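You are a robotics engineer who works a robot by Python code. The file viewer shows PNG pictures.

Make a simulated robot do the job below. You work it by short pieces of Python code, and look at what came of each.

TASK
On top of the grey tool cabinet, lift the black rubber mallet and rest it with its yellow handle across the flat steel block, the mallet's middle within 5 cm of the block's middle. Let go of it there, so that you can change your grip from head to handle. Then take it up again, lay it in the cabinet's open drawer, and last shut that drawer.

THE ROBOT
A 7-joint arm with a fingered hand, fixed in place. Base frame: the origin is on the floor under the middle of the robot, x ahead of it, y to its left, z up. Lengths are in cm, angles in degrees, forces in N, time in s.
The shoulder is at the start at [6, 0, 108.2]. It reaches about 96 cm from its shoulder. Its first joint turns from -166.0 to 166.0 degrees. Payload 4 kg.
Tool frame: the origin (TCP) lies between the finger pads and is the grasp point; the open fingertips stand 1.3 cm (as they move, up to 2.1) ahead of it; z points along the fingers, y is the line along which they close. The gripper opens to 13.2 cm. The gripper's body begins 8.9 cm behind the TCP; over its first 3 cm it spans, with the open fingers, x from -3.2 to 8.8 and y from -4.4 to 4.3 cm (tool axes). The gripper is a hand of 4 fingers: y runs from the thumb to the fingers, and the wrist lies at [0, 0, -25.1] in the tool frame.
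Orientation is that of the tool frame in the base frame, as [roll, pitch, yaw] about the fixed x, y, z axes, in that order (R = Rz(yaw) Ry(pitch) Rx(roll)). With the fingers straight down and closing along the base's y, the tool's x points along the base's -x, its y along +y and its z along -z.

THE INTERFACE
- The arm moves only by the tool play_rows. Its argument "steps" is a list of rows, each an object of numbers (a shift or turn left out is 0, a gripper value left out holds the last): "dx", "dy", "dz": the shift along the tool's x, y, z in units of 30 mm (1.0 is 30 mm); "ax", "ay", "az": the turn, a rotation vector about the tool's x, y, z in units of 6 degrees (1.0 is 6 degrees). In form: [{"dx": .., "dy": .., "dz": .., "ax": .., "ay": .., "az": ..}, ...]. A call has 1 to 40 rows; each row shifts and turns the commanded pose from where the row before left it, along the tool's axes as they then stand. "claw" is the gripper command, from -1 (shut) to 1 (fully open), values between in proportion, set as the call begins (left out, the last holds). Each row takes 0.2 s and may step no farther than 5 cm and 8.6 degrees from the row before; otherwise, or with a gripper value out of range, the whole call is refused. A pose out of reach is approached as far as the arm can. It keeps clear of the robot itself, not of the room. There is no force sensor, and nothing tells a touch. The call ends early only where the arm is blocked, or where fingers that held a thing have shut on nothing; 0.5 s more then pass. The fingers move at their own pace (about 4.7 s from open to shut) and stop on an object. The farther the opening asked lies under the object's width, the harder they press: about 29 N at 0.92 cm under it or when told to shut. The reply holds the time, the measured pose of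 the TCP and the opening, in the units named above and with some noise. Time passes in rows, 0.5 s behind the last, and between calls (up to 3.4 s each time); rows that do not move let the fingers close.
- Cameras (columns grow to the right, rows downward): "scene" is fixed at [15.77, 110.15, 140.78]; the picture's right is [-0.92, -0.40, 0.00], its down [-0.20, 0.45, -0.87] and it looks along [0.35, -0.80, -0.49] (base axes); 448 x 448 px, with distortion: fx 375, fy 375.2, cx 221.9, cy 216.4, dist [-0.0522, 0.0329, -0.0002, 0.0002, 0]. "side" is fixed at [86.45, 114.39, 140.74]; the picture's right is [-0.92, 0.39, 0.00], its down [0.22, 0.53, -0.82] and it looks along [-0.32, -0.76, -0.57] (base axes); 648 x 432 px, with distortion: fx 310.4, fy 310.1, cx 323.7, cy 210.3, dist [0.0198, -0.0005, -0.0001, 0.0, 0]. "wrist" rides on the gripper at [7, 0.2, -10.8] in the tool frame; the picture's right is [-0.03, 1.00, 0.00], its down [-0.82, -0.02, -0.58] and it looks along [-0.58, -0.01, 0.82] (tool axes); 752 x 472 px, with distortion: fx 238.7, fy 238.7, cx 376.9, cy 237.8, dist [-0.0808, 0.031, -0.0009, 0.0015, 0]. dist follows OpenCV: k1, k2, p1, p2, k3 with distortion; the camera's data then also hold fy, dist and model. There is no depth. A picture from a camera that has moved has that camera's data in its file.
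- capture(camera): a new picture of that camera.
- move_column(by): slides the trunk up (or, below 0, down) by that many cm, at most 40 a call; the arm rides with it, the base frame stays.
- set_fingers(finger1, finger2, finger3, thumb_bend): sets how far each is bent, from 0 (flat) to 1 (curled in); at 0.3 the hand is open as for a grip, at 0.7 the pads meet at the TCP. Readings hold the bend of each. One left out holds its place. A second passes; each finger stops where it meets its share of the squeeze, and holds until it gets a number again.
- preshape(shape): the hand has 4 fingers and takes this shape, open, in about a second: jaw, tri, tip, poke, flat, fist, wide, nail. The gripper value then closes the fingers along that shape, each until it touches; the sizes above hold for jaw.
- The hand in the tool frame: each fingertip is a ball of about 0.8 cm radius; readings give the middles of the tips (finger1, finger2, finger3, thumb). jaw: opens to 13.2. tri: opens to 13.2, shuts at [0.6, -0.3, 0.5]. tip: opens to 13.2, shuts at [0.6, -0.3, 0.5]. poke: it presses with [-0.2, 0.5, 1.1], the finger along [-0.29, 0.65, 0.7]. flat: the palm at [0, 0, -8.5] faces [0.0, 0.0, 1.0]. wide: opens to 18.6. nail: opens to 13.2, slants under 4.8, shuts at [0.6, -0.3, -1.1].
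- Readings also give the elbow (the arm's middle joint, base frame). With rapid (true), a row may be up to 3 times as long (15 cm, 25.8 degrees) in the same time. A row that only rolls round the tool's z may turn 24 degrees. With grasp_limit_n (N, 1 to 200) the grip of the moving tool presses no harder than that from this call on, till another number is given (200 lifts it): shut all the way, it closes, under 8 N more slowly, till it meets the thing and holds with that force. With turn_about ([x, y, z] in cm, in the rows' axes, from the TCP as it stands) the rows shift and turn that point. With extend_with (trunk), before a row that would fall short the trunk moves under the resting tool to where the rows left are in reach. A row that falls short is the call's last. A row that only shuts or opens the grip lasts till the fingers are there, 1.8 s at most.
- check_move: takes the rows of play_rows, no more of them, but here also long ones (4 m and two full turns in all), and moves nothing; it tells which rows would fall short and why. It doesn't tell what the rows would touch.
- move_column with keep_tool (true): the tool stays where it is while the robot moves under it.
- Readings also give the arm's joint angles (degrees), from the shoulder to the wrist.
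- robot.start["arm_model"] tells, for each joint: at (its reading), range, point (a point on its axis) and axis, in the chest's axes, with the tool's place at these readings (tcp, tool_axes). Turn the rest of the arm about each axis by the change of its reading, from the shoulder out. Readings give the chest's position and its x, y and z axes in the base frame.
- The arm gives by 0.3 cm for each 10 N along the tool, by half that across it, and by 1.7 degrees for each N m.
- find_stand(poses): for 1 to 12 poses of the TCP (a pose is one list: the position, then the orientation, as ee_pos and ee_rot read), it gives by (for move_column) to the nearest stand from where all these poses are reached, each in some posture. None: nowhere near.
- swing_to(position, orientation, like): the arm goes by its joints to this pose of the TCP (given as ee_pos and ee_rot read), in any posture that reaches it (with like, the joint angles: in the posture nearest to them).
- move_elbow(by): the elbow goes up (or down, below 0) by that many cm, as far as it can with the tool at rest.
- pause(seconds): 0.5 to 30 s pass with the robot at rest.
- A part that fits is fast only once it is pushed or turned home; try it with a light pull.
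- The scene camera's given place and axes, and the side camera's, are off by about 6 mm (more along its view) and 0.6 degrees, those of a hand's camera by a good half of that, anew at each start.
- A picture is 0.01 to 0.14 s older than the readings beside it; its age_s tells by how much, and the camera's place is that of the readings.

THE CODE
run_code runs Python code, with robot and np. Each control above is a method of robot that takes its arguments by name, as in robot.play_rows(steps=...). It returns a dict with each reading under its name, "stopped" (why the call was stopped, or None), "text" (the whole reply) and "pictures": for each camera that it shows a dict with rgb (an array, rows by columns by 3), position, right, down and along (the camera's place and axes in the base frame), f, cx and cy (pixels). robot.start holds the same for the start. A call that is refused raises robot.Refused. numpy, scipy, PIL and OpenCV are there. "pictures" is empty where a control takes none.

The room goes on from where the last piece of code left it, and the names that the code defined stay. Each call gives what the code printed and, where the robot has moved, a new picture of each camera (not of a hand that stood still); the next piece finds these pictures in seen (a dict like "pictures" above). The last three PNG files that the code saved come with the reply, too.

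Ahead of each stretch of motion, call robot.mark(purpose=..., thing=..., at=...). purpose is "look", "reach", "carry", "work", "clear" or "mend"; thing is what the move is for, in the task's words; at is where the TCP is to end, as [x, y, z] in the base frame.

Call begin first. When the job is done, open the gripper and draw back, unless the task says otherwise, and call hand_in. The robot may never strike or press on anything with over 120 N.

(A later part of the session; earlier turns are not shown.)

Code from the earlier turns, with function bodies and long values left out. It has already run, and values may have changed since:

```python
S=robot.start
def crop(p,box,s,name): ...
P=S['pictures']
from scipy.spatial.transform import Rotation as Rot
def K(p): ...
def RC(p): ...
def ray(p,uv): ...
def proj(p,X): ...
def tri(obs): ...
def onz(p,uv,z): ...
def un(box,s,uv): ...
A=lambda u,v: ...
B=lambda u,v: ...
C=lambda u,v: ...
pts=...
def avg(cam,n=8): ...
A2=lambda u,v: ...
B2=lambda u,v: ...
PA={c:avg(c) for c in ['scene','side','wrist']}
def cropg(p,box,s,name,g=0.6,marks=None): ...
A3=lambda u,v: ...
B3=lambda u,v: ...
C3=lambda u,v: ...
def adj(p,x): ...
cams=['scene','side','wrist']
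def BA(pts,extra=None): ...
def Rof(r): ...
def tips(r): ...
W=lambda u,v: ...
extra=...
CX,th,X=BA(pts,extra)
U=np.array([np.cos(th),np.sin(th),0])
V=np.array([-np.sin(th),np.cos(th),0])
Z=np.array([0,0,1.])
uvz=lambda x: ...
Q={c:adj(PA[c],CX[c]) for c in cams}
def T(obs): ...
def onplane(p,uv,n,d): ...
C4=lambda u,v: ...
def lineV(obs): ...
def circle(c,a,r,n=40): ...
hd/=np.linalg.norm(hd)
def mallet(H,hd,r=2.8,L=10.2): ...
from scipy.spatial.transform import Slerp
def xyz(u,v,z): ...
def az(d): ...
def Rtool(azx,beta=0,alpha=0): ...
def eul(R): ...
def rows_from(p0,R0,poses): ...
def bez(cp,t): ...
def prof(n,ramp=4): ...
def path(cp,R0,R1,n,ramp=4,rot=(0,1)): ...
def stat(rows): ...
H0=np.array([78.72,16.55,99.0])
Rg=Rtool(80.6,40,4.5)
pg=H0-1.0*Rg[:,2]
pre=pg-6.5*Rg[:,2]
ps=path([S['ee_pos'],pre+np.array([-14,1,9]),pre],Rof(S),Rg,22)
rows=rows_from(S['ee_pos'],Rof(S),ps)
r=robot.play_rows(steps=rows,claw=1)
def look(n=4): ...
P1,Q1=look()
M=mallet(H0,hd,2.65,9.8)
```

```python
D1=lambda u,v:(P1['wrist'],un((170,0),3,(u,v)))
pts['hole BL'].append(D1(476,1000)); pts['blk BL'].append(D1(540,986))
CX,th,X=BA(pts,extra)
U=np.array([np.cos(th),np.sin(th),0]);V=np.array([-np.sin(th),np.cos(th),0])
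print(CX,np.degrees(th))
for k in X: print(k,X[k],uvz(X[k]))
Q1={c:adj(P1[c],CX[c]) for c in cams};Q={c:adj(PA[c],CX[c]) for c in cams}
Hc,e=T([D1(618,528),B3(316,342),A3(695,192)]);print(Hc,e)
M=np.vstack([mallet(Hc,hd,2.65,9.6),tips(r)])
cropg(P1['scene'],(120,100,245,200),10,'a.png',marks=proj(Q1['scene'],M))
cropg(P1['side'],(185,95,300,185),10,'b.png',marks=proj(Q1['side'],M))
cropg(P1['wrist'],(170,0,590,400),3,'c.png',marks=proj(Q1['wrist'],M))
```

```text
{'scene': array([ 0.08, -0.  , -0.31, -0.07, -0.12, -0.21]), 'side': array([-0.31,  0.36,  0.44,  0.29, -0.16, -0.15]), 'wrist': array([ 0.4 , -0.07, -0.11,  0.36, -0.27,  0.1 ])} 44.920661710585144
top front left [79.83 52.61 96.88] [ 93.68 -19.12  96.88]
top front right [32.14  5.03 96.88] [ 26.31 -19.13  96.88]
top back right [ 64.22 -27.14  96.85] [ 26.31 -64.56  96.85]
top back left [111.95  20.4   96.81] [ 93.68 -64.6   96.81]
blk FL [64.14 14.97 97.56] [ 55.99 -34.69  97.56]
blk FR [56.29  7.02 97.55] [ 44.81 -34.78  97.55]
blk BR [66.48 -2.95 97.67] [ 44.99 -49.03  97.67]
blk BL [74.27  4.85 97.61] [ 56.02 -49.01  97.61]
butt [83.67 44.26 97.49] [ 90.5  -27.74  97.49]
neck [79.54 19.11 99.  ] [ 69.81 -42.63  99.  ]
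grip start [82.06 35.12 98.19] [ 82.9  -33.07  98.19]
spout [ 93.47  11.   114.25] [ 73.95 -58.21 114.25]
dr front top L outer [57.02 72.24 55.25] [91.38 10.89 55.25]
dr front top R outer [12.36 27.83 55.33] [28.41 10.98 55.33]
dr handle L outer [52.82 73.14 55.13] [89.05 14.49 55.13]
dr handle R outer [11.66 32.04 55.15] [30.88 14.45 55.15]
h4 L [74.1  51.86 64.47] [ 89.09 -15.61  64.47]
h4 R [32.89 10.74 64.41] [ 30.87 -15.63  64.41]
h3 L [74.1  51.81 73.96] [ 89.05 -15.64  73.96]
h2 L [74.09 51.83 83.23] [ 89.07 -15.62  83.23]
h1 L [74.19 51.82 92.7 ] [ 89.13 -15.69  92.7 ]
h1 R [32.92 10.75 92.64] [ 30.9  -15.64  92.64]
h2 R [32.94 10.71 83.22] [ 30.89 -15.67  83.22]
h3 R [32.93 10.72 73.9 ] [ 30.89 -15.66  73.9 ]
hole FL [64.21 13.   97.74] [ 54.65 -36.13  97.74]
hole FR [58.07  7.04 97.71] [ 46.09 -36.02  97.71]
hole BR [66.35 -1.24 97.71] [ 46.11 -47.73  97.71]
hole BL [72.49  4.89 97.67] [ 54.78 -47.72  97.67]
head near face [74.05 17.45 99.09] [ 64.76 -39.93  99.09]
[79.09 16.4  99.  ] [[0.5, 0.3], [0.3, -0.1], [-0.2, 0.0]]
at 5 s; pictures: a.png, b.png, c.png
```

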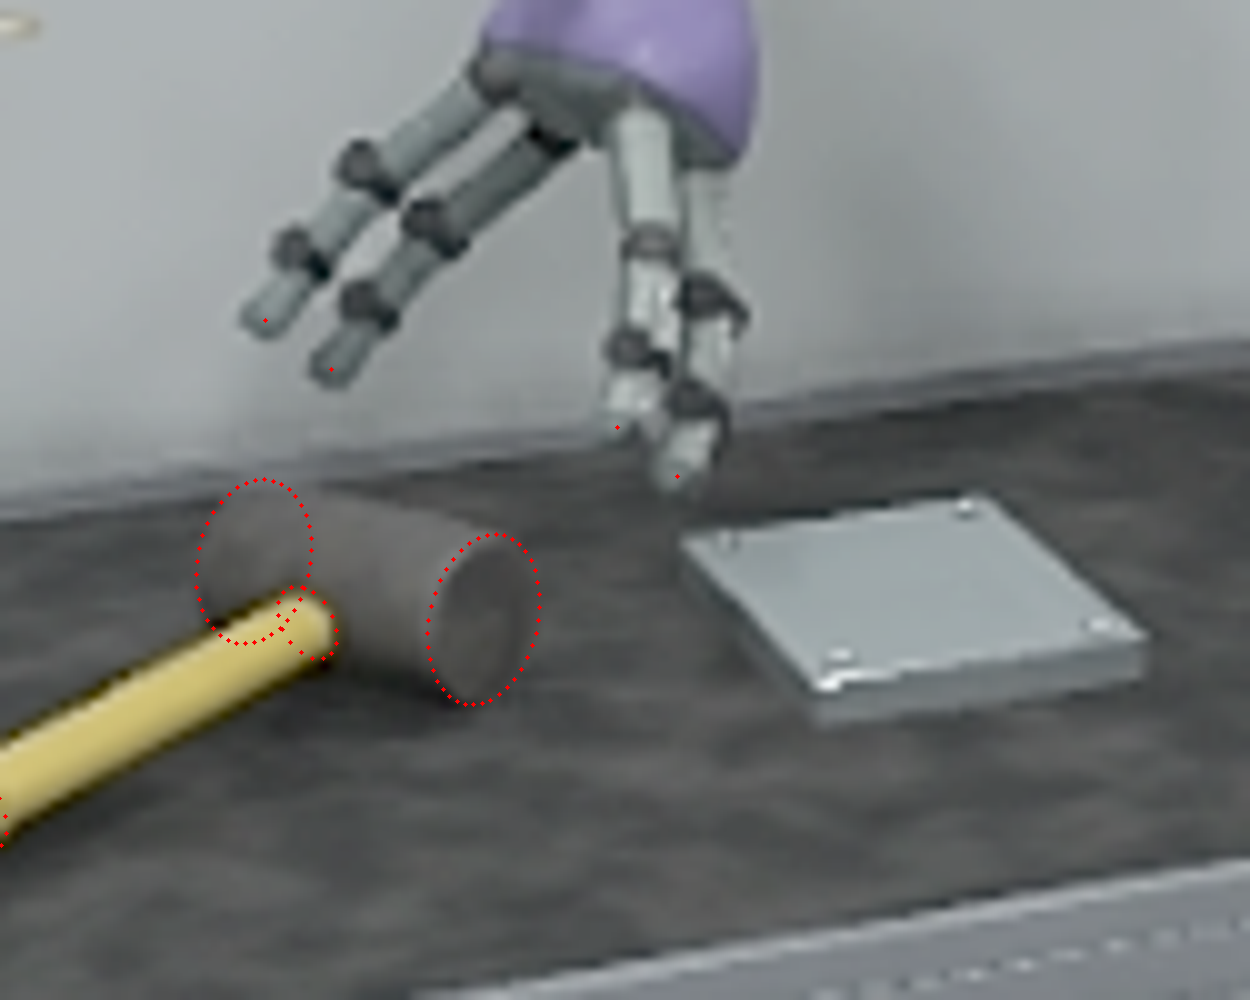

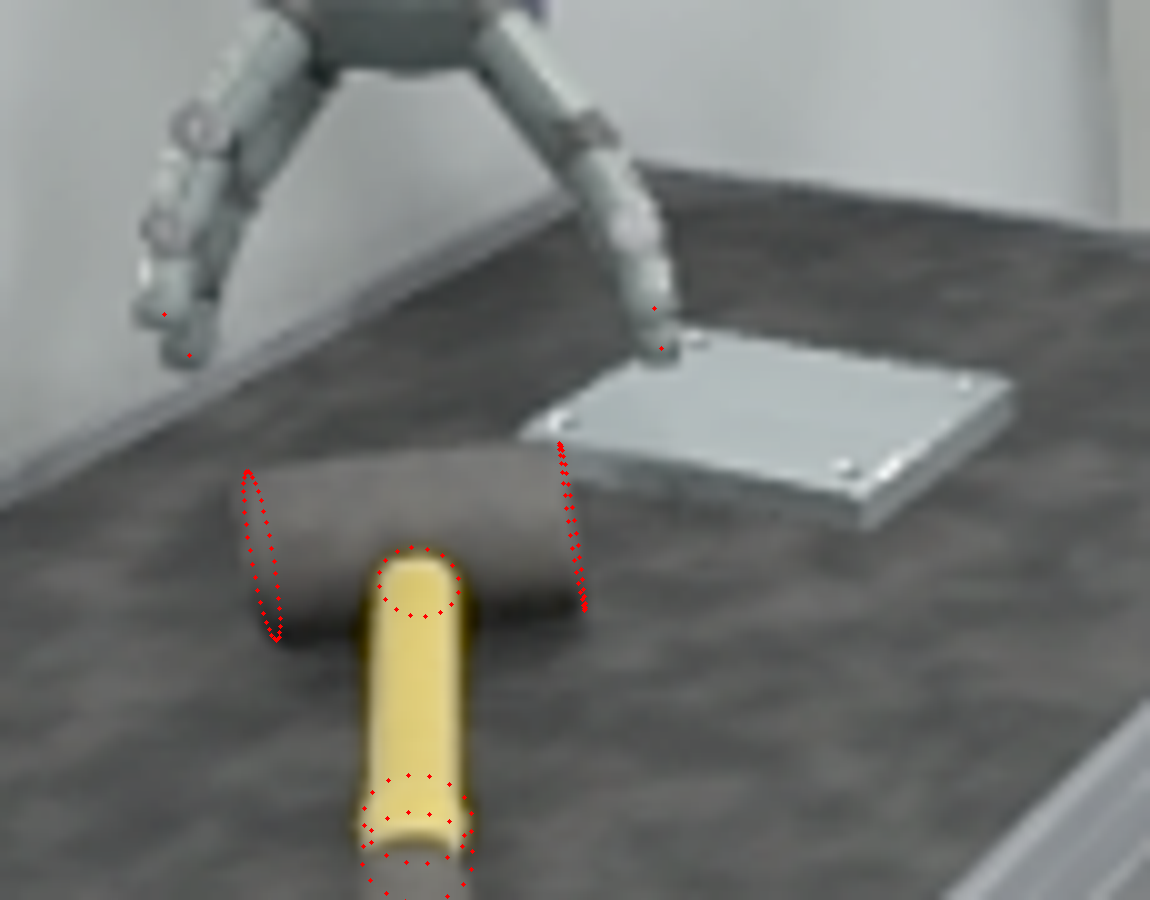

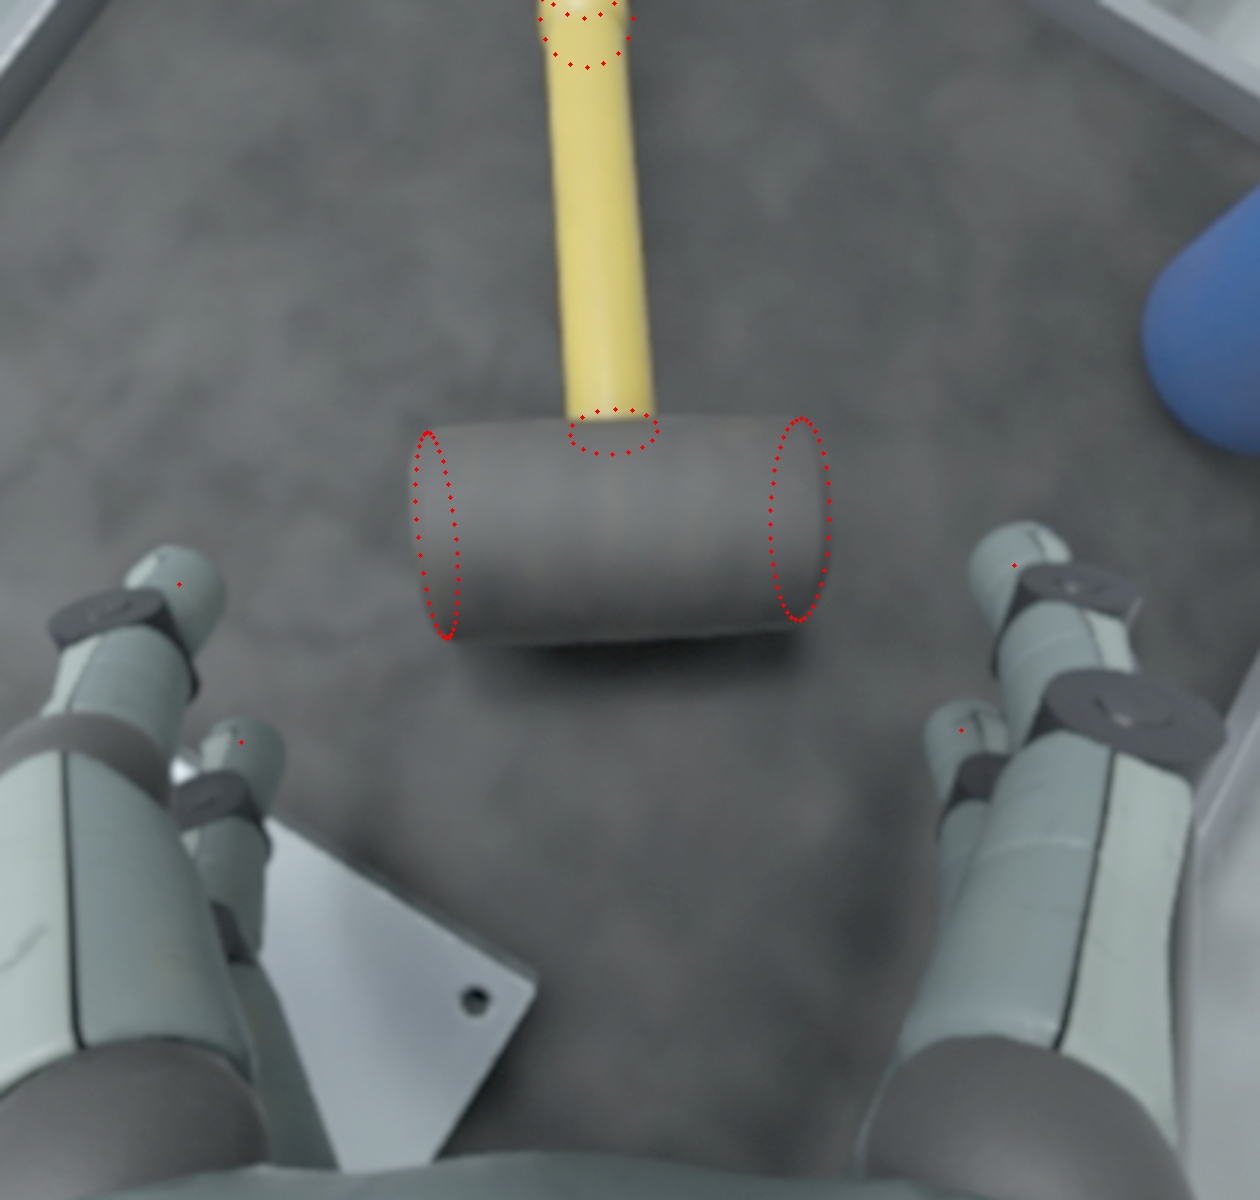

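```python
H0=np.array([79.03,16.42,98.98])
Rg=Rtool(80.6,40,4.5); pg=H0-0.85*Rg[:,2]
ps=path([r['ee_pos'],pg],Rof(r),Rg,6,2)
rows=rows_from(r['ee_pos'],Rof(r),ps);c=robot.check_move(steps=rows)['text'];print(stat(rows),c)
if c.startswith('every'):
    r=robot.play_rows(steps=rows);print(r['text'],pg)
    if r['stopped'] is None and np.linalg.norm(r['ee_pos']-pg)<0.35:
        r=robot.play_rows(steps=[{}],claw=-1);print(r['text'])
P2,Q2=look()
M=np.vstack([mallet(H0,hd,2.65,9.6),tips(r)])
cropg(P2['scene'],(120,100,245,200),10,'a.png',marks=proj(Q2['scene'],M))
cropg(P2['side'],(185,95,300,185),10,'b.png',marks=proj(Q2['side'],M))
cropg(P2['wrist'],(170,0,590,400),3,'c.png',marks=proj(Q2['wrist'],M))
```

```text
(6, np.float64(1.496117475334073), np.float64(0.12589996028593498)) every row is in reach
fingertips at the last pose, as now bent (base frame): [[86.4, 15.9, 101.0], [85.9, 13.2, 98.6], [71.5, 16.4, 97.7], [72.0, 19.1, 100.0]]
time: 6.7
ee_pos: [78.84, 15.91, 99.69]
ee_rot: [175.7, -39.9, 80.3]
finger_gap: 13.2
shape: jaw
bend: [0.3, 0.3, 0.3, 0.3]
fingertips: [[1.79, 7.43, 0.55], [-1.82, 7.38, 0.55], [-1.77, -7.46, 0.53], [1.82, -7.41, 0.51]]
joint angles: [-7.3, 66.1, -25.2, 34.8, 63.7, 77.9, -3.2]
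elbow: [41.09, 3.01, 120.14]
joints allow a turn about the tool's z of: [170.0, -170.0]
trunk travel left (down, up): [-52.7, 6.3]
chest position: [0.03, 0.02, 108.23]
chest axes: [[1.0, 0.0001, -0.0002], [-0.0001, 1.0, 0.0], [0.0002, 0.0, 1.0]] [78.88 15.89 99.63]
time: 9.3
ee_pos: [78.89, 15.95, 99.67]
ee_rot: [175.9, -40.0, 80.4]
finger_gap: 9.31
shape: jaw
bend: [0.41, 0.41, 0.42, 0.43]
fingertips: [[1.81, 5.62, 0.58], [-1.74, 5.6, 0.65], [-1.87, -5.36, 0.65], [1.87, -5.29, 0.49]]
joint angles: [-7.1, 66.5, -25.2, 33.9, 63.7, 78.2, -2.7]
elbow: [41.36, 3.09, 119.53]
joints allow a turn about the tool's z of: [170.0, -170.0]
trunk travel left (down, up): [-52.7, 6.3]
chest position: [0.03, 0.03, 108.12]
chest axes: [[1.0, 0.0001, -0.0003], [-0.0001, 1.0, -0.0001], [0.0003, 0.0001, 1.0]]
at 9 s; pictures: scene, wrist, side, a.png, b.png, c.png
```

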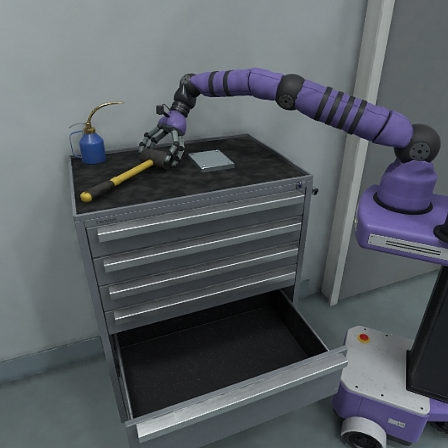

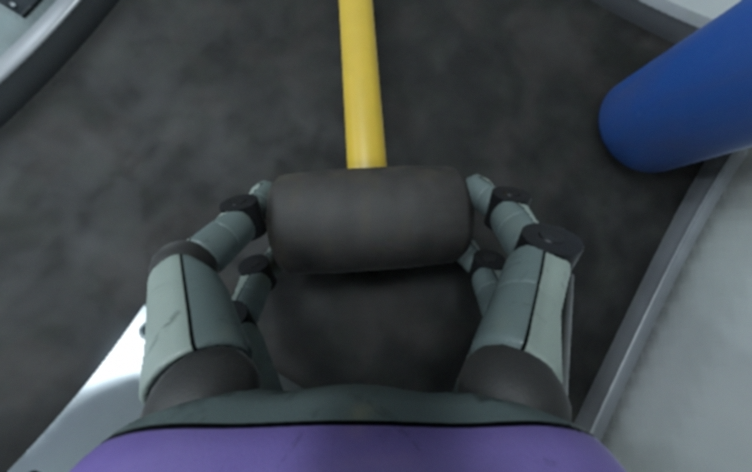

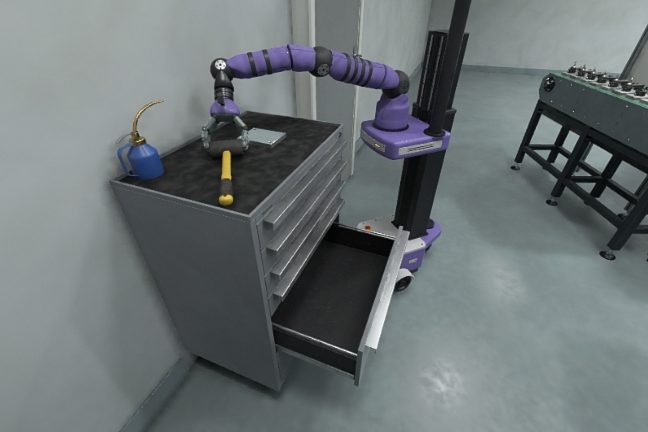

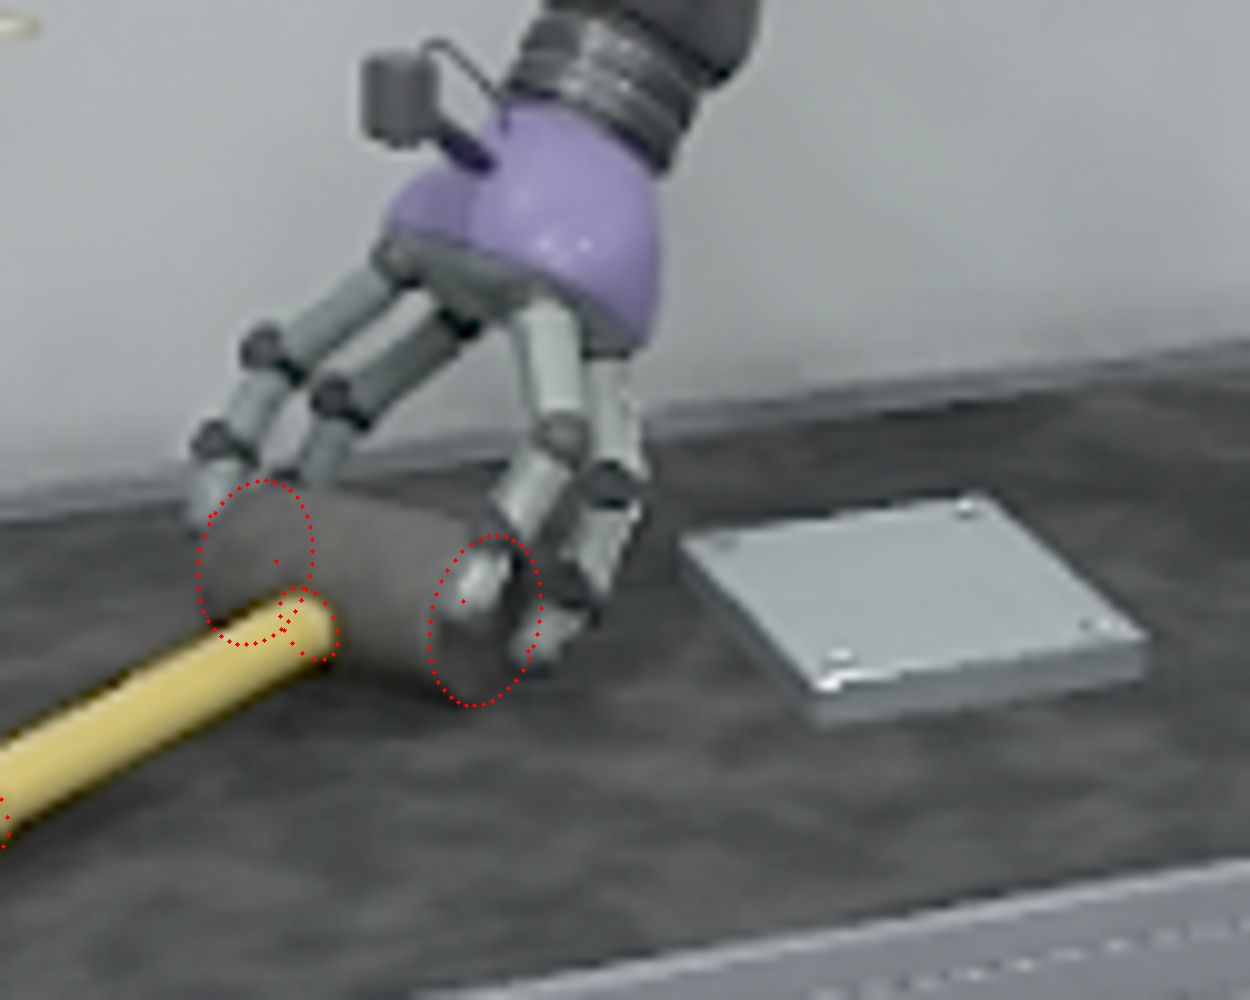

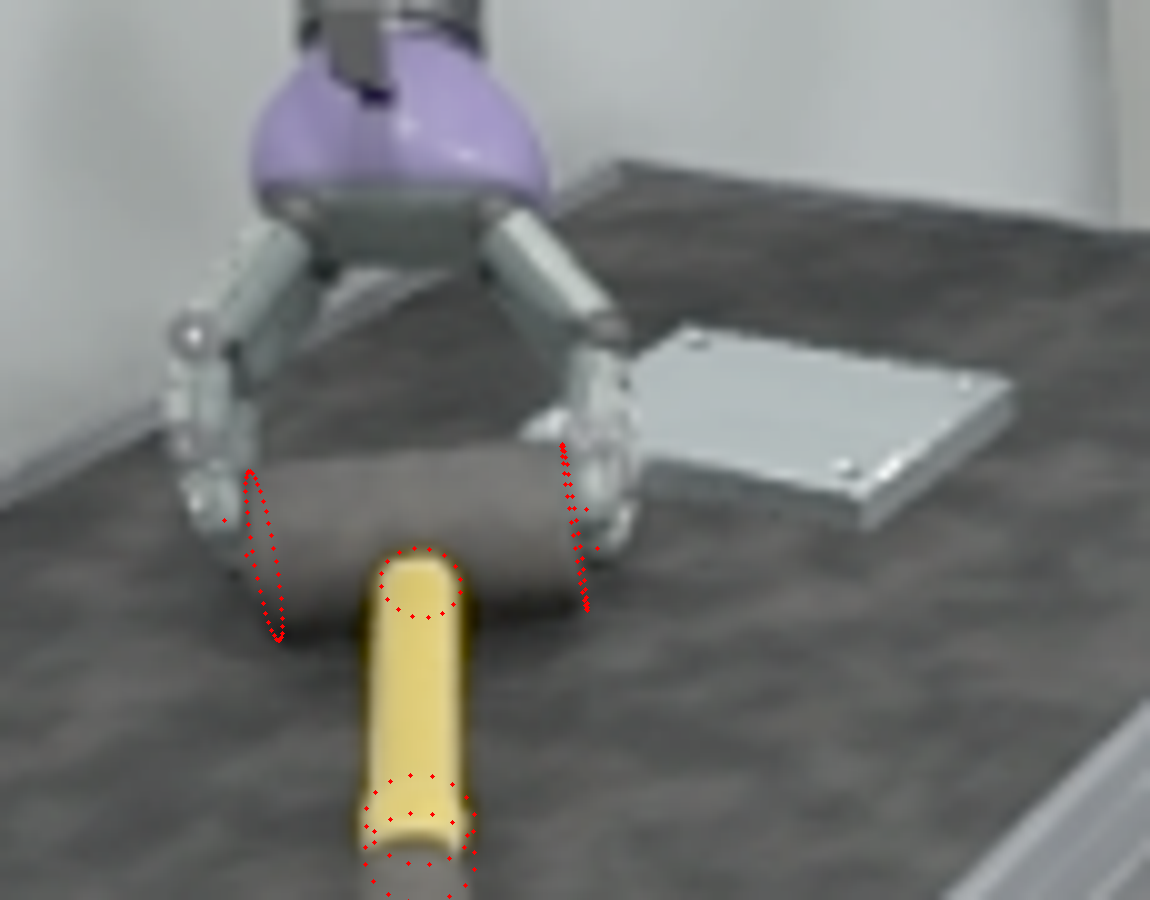

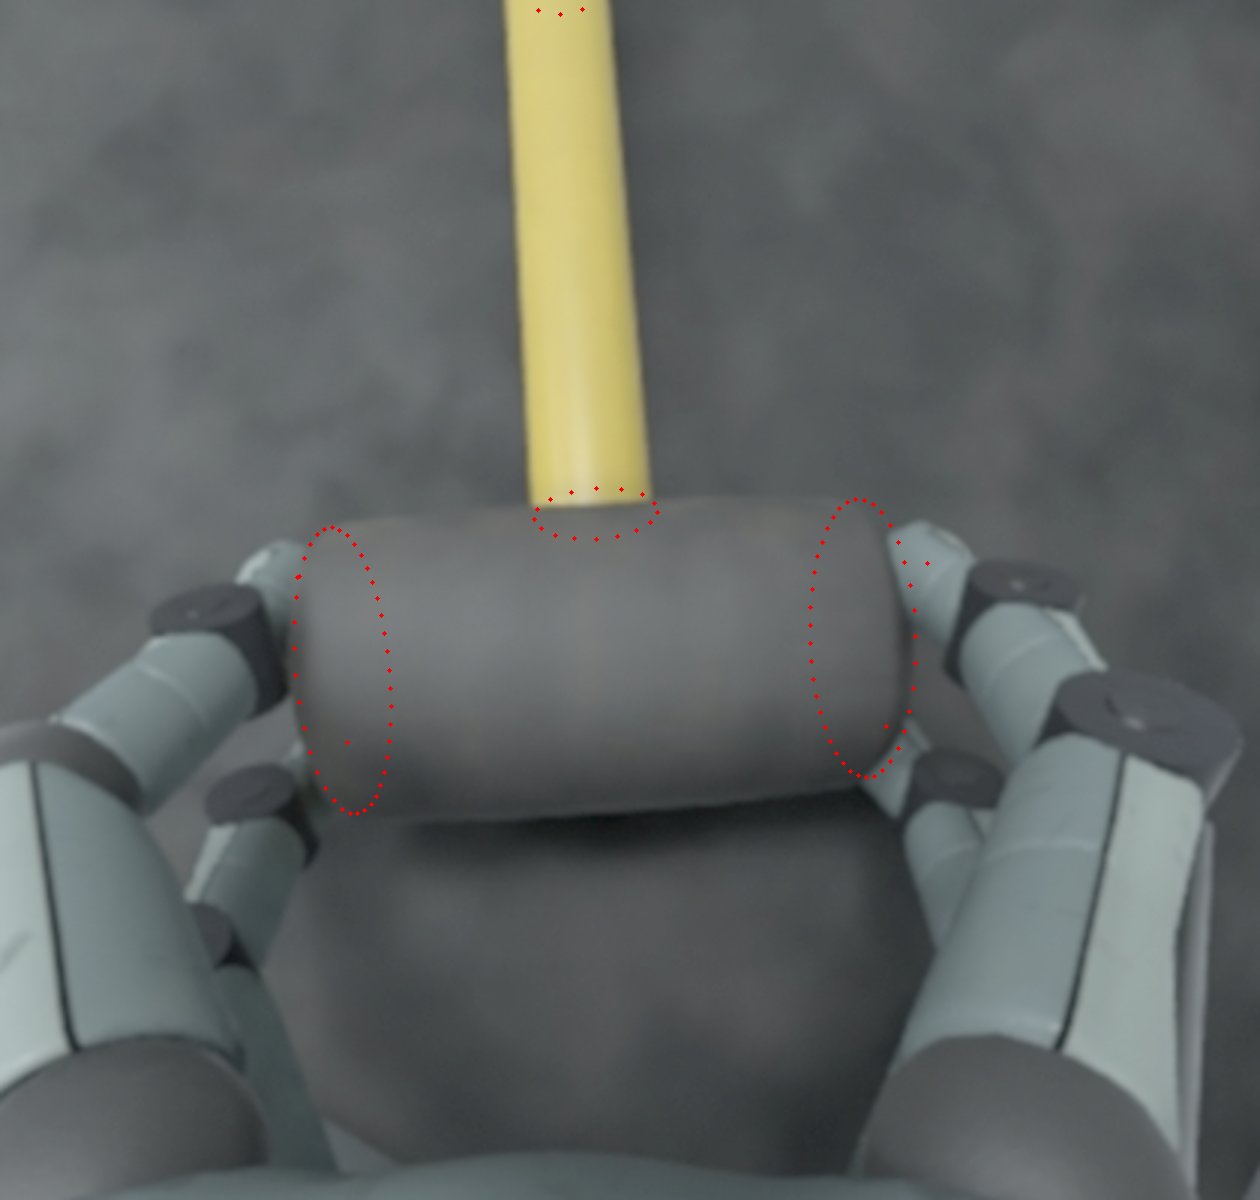

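```python
r_grip=r
Rg_m=Rof(r); Ht=Rg_m.T@(H0-r['ee_pos']); ht=Rg_m.T@hd; at_=Rg_m.T@az(-9.4)
BC=np.mean([X[k] for k in X if k[:3] in('blk','hol')],0);print('block',BC,uvz(BC))
thd=np.degrees(th)
Hp=BC-9.9*U; Hp[2]=H0[2]
robot.mark(purpose='carry',thing='black rubber mallet, onto the flat steel block',at=[float(v) for v in (Hp-Rtool(thd,43,4)@Ht).round(1)])
p0=np.array(r['ee_pos']);p1=p0+np.array([-2.5,-0.8,5])
R1=Rtool(80.0,42.5,4.3)
ps=path([p0,p0+[-0.6,0,3],p1],Rof(r),R1,7,2)
rows=rows_from(p0,Rof(r),ps);c=robot.check_move(steps=rows)['text'];print(stat(rows),c)
def mallet3(H,h,a,r=2.65,L=9.6):
    return np.vstack([circle(H+a*s*L/2,a,r) for s in(-1,1)]+[circle(H+h*d,h,rr,16) for d,rr in((2.8,1.15),(17,1.3),(19,1.3),(28.2,1.6))]+[H+h*29.4])
def show(r,bs,bd,s=8,held=True,M=None):
    global Pn,Qn
    Pn,Qn=look();R=Rof(r)
    if M is None: M=np.vstack([mallet3(r['ee_pos']+R@Ht,R@ht,R@at_),tips(r)])
    cropg(Pn['scene'],bs,s,'a.png',marks=proj(Qn['scene'],M))
    cropg(Pn['side'],bd,s,'b.png',marks=proj(Qn['side'],M))
    cropg(Pn['wrist'],(170,0,590,400),3,'c.png',marks=np.clip(proj(Qn['wrist'],M),-999,999))
if c.startswith('every'):
    r=robot.play_rows(steps=rows);print(r['text'],p1,eul(R1))
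    show(r,(70,100,245,210),(185,95,300,215))
```

```text
block [65.29  5.95 97.65] [ 50.43 -41.89  97.65]
(7, np.float64(1.0628551218298758), np.float64(0.4742729593809877)) every row is in reach
fingertips at the last pose, as now bent (base frame): [[82.1, 15.5, 105.8], [81.6, 12.9, 103.4], [71.0, 15.4, 102.7], [71.5, 17.9, 105.2]]
time: 11.7
ee_pos: [76.44, 15.02, 104.68]
ee_rot: [175.3, -42.3, 80.2]
finger_gap: 9.24
shape: jaw
bend: [0.41, 0.41, 0.42, 0.43]
fingertips: [[1.81, 5.62, 0.58], [-1.74, 5.6, 0.65], [-1.87, -5.36, 0.65], [1.87, -5.29, 0.49]]
joint angles: [-9.3, 56.6, -27.3, 47.8, 66.2, 78.3, -7.9]
elbow: [38.29, 3.73, 125.75]
joints allow a turn about the tool's z of: [180.0, -170.0]
trunk travel left (down, up): [-52.7, 6.3]
chest position: [0.0, 0.01, 108.39]
chest axes: [[1.0, 0.0001, -0.0005], [-0.0001, 1.0, -0.0001], [0.0005, 0.0001, 1.0]] [ 76.39  15.15 104.67] [175.7 -42.5  80. ]
at 12 s; pictures: scene, wrist, side, a.png, b.png, c.png
```

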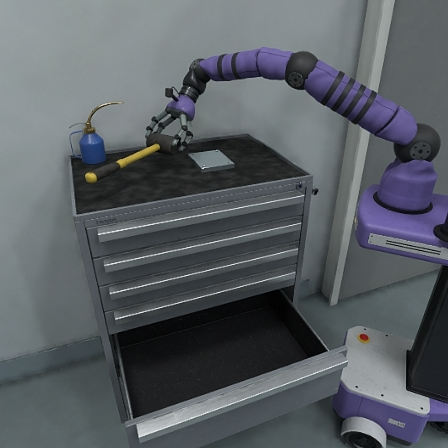

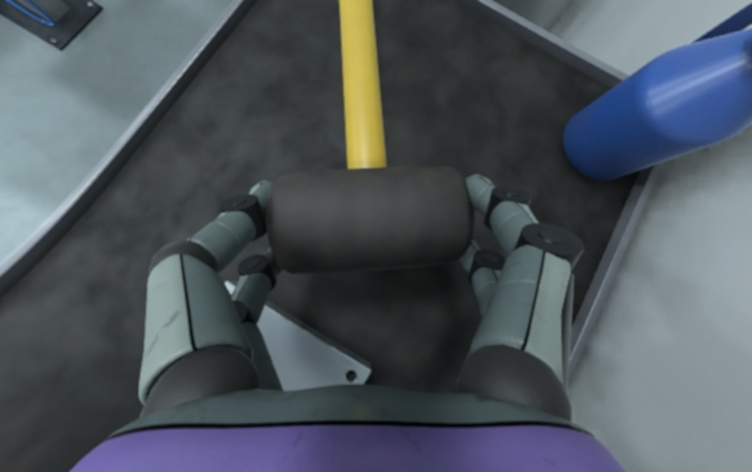

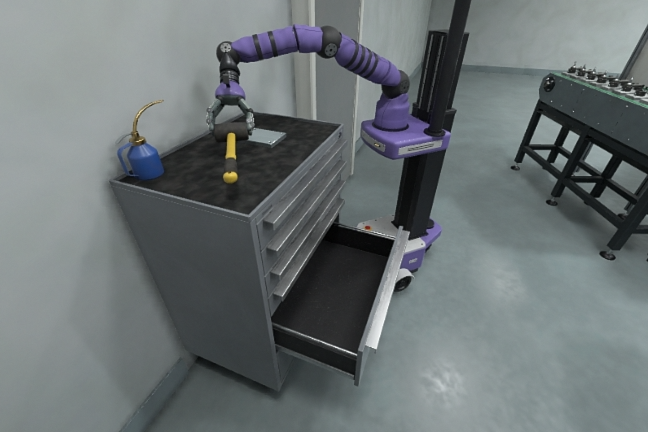

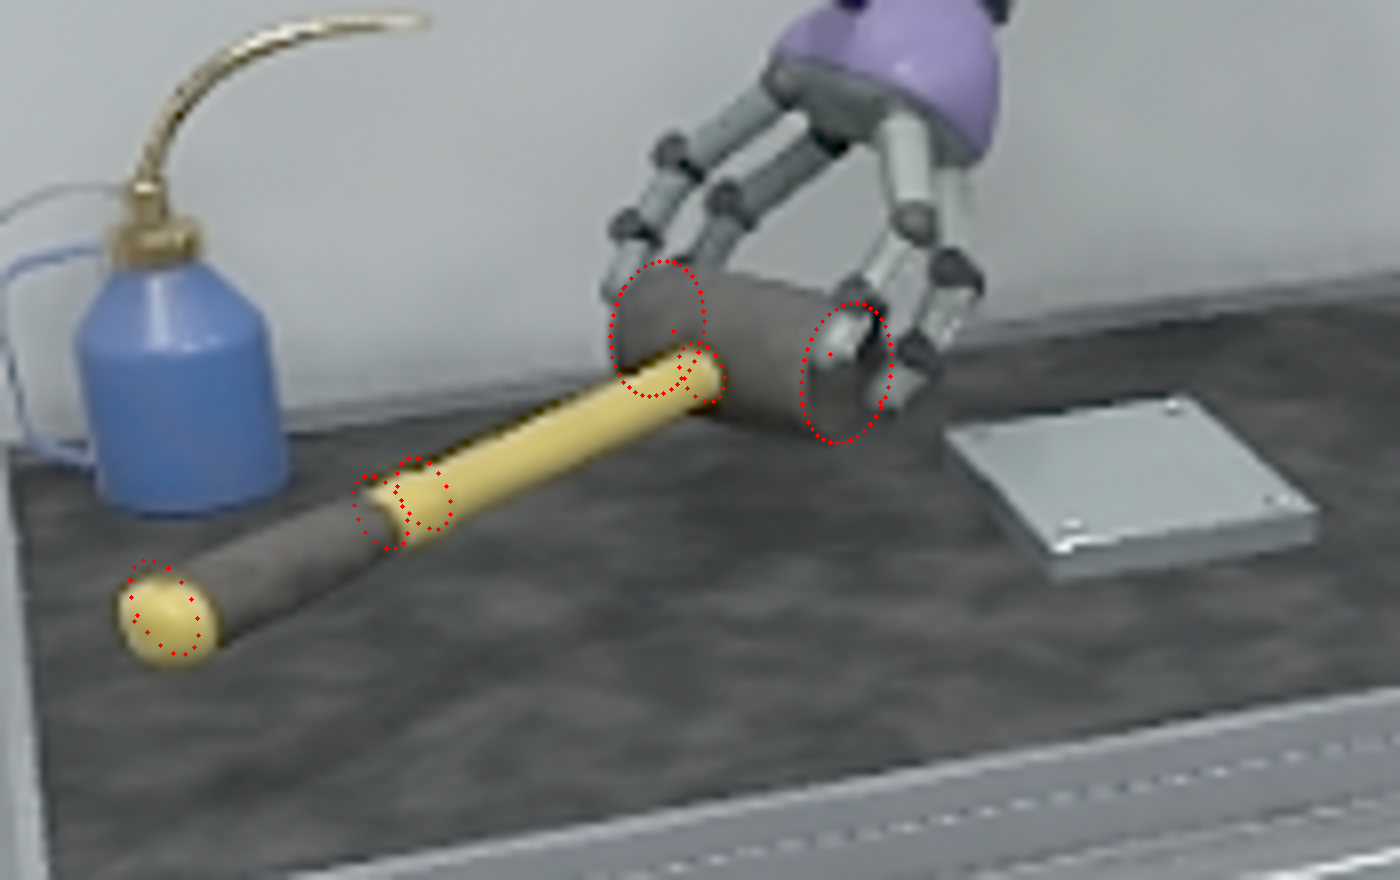

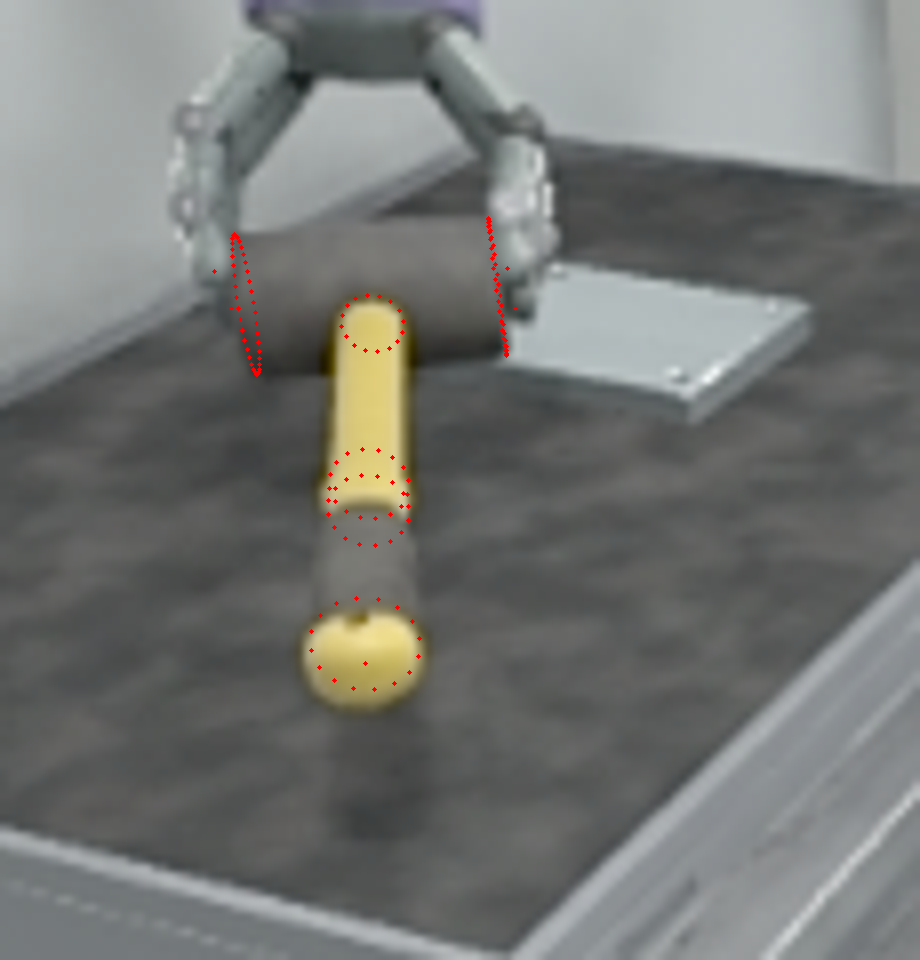

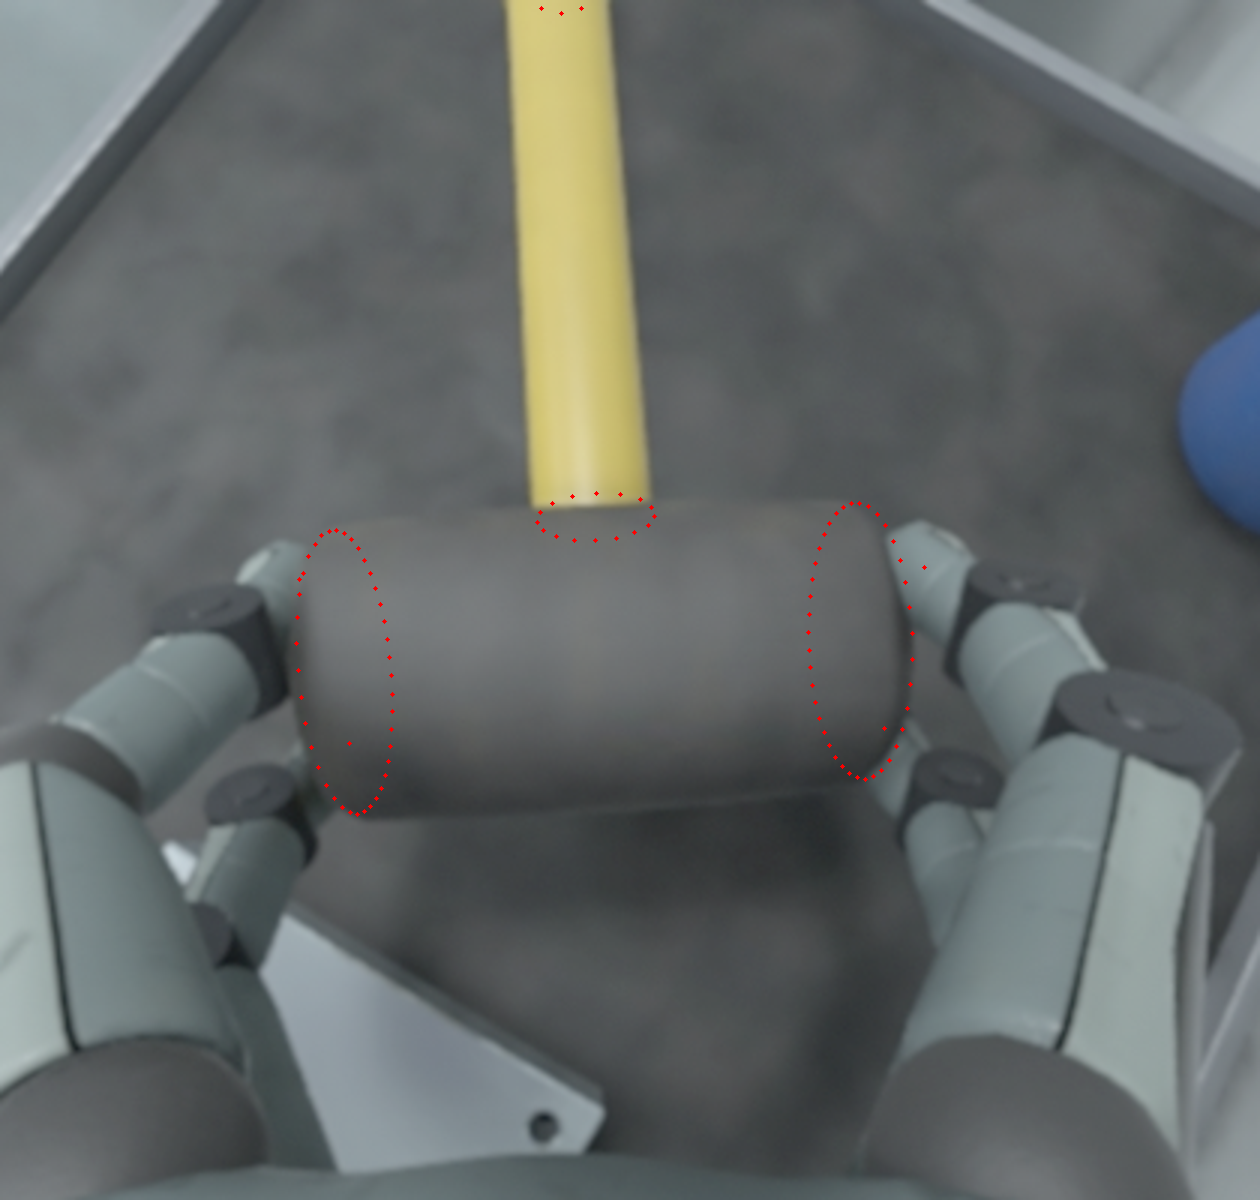

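```python
# mallet direction in the tool, with the small droop seen
bt,e=tri([(Qn['scene'],un((70,100),8,(168,621))),(Qn['side'],un((185,95),8,(364,660)))])
Rn=Rof(r);Hn=r['ee_pos']+Rn@Ht;hn=bt-Hn;print(bt,e,np.linalg.norm(hn));hn/=np.linalg.norm(hn);print(np.degrees(np.arcsin(hn[2])),np.degrees(np.arctan2(hn[1],hn[0])))
ht=Rn.T@hn
def Rfor(hw,aw): return Rot.align_vectors([hw,aw],[ht,at_])[0].as_matrix()
hw=U*np.cos(np.radians(1.3))-Z*np.sin(np.radians(1.3))
Rp=Rfor(hw,-V); pp=Hp-Rp@Ht+[0,0,0.03]; print(pp,eul(Rp))
p0=np.array(r['ee_pos'])
ps=path([p0,p0+[-3,-2,4.5],pp+[0,0,13],pp+[0,0,2.2]],Rn,Rp,14,3,rot=(0,0.9))+path([pp+[0,0,2.2],pp],Rp,Rp,4,0.01)
rows=rows_from(p0,Rn,ps);c=robot.check_move(steps=rows)['text'];print(stat(rows),c)
for p,R in ps: print(uvz(p+R@Ht),uvz(p+R@Ht+29.4*R@ht),uvz(p-25.1*R[:,2]))
if c.startswith('every'):
    r=robot.play_rows(steps=rows);print(r['text'],pp,eul(Rp))
    show(r,(110,90,285,200),(195,70,340,190))
```

```text
[ 81.61  43.1  102.87] [[-0.0, 0.1], [-0.0, -0.1]] 28.063951767525772
-2.3248797625026985 79.69119178275844
[57.86 -1.37 99.67] [175.92 -43.33  44.85]
(18, np.float64(2.5844367781007915), np.float64(5.078974518542104)) every row is in reach
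fingertips at the last pose, as now bent (base frame): [[62.6, -4.2, 100.7], [60.8, -6.0, 98.2], [53.5, 2.2, 97.6], [55.3, 3.9, 100.2]]
[ 64.69 -43.02 104.54] [ 88.84 -26.3  103.35] [ 49.28 -51.28 123.71]
[ 63.5  -42.88 105.4 ] [ 87.83 -26.42 104.22] [ 48.01 -50.98 124.57]
[ 61.53 -42.71 106.38] [ 86.39 -27.07 105.23] [ 45.76 -50.31 125.53]
[ 59.11 -42.56 107.22] [ 84.86 -28.43 106.12] [ 42.88 -49.23 126.33]
[ 56.61 -42.44 107.81] [ 83.37 -30.3  106.79] [ 39.89 -47.89 126.89]
[ 54.07 -42.34 108.19] [ 81.77 -32.54 107.25] [ 36.9  -46.37 127.22]
[ 51.5  -42.25 108.35] [ 79.97 -34.93 107.48] [ 34.   -44.78 127.33]
[ 48.93 -42.17 108.24] [ 77.91 -37.28 107.45] [ 31.24 -43.23 127.19]
[ 46.39 -42.09 107.8 ] [ 75.66 -39.37 107.06] [ 28.63 -41.87 126.71]
[ 43.98 -42.01 106.88] [ 73.36 -40.96 106.19] [ 26.24 -40.81 125.77]
[ 41.96 -41.94 105.3 ] [ 71.35 -41.86 104.63] [ 24.25 -40.17 124.18]
[ 40.87 -41.9  103.39] [ 70.26 -41.97 102.72] [ 23.16 -40.03 122.26]
[ 40.56 -41.89 101.95] [ 69.96 -41.96 101.28] [ 22.86 -40.02 120.82]
[ 40.53 -41.89 101.21] [ 69.92 -41.96 100.54] [ 22.83 -40.02 120.08]
[ 40.53 -41.89 100.66] [ 69.92 -41.96  99.99] [ 22.83 -40.02 119.53]
[ 40.53 -41.89 100.11] [ 69.92 -41.96  99.44] [ 22.83 -40.02 118.98]
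[ 40.53 -41.89  99.56] [ 69.92 -41.96  98.89] [ 22.83 -40.02 118.43]
[ 40.53 -41.89  99.01] [ 69.92 -41.96  98.34] [ 22.83 -40.02 117.88]
time: 16.1
ee_pos: [57.71, -1.21, 99.51]
ee_rot: [176.0, -43.4, 44.5]
finger_gap: 9.24
shape: jaw
bend: [0.41, 0.41, 0.42, 0.43]
fingertips: [[1.81, 5.62, 0.58], [-1.83, 5.44, 0.59], [-1.87, -5.36, 0.65], [1.87, -5.29, 0.49]]
joint angles: [-10.8, 24.2, -34.0, 121.2, 84.0, 48.6, -37.5]
elbow: [23.87, 1.13, 140.68]
joints allow a turn about the tool's z of: [210.0, -130.0]
trunk travel left (down, up): [-52.7, 6.3]
chest position: [-0.02, 0.0, 108.37]
chest axes: [[1.0, 0.0001, -0.0003], [-0.0001, 1.0, 0.0], [0.0003, 0.0, 1.0]] [57.86 -1.37 99.67] [175.92 -43.33  44.85]
at 16 s; pictures: scene, wrist, side, a.png, b.png, c.png
```

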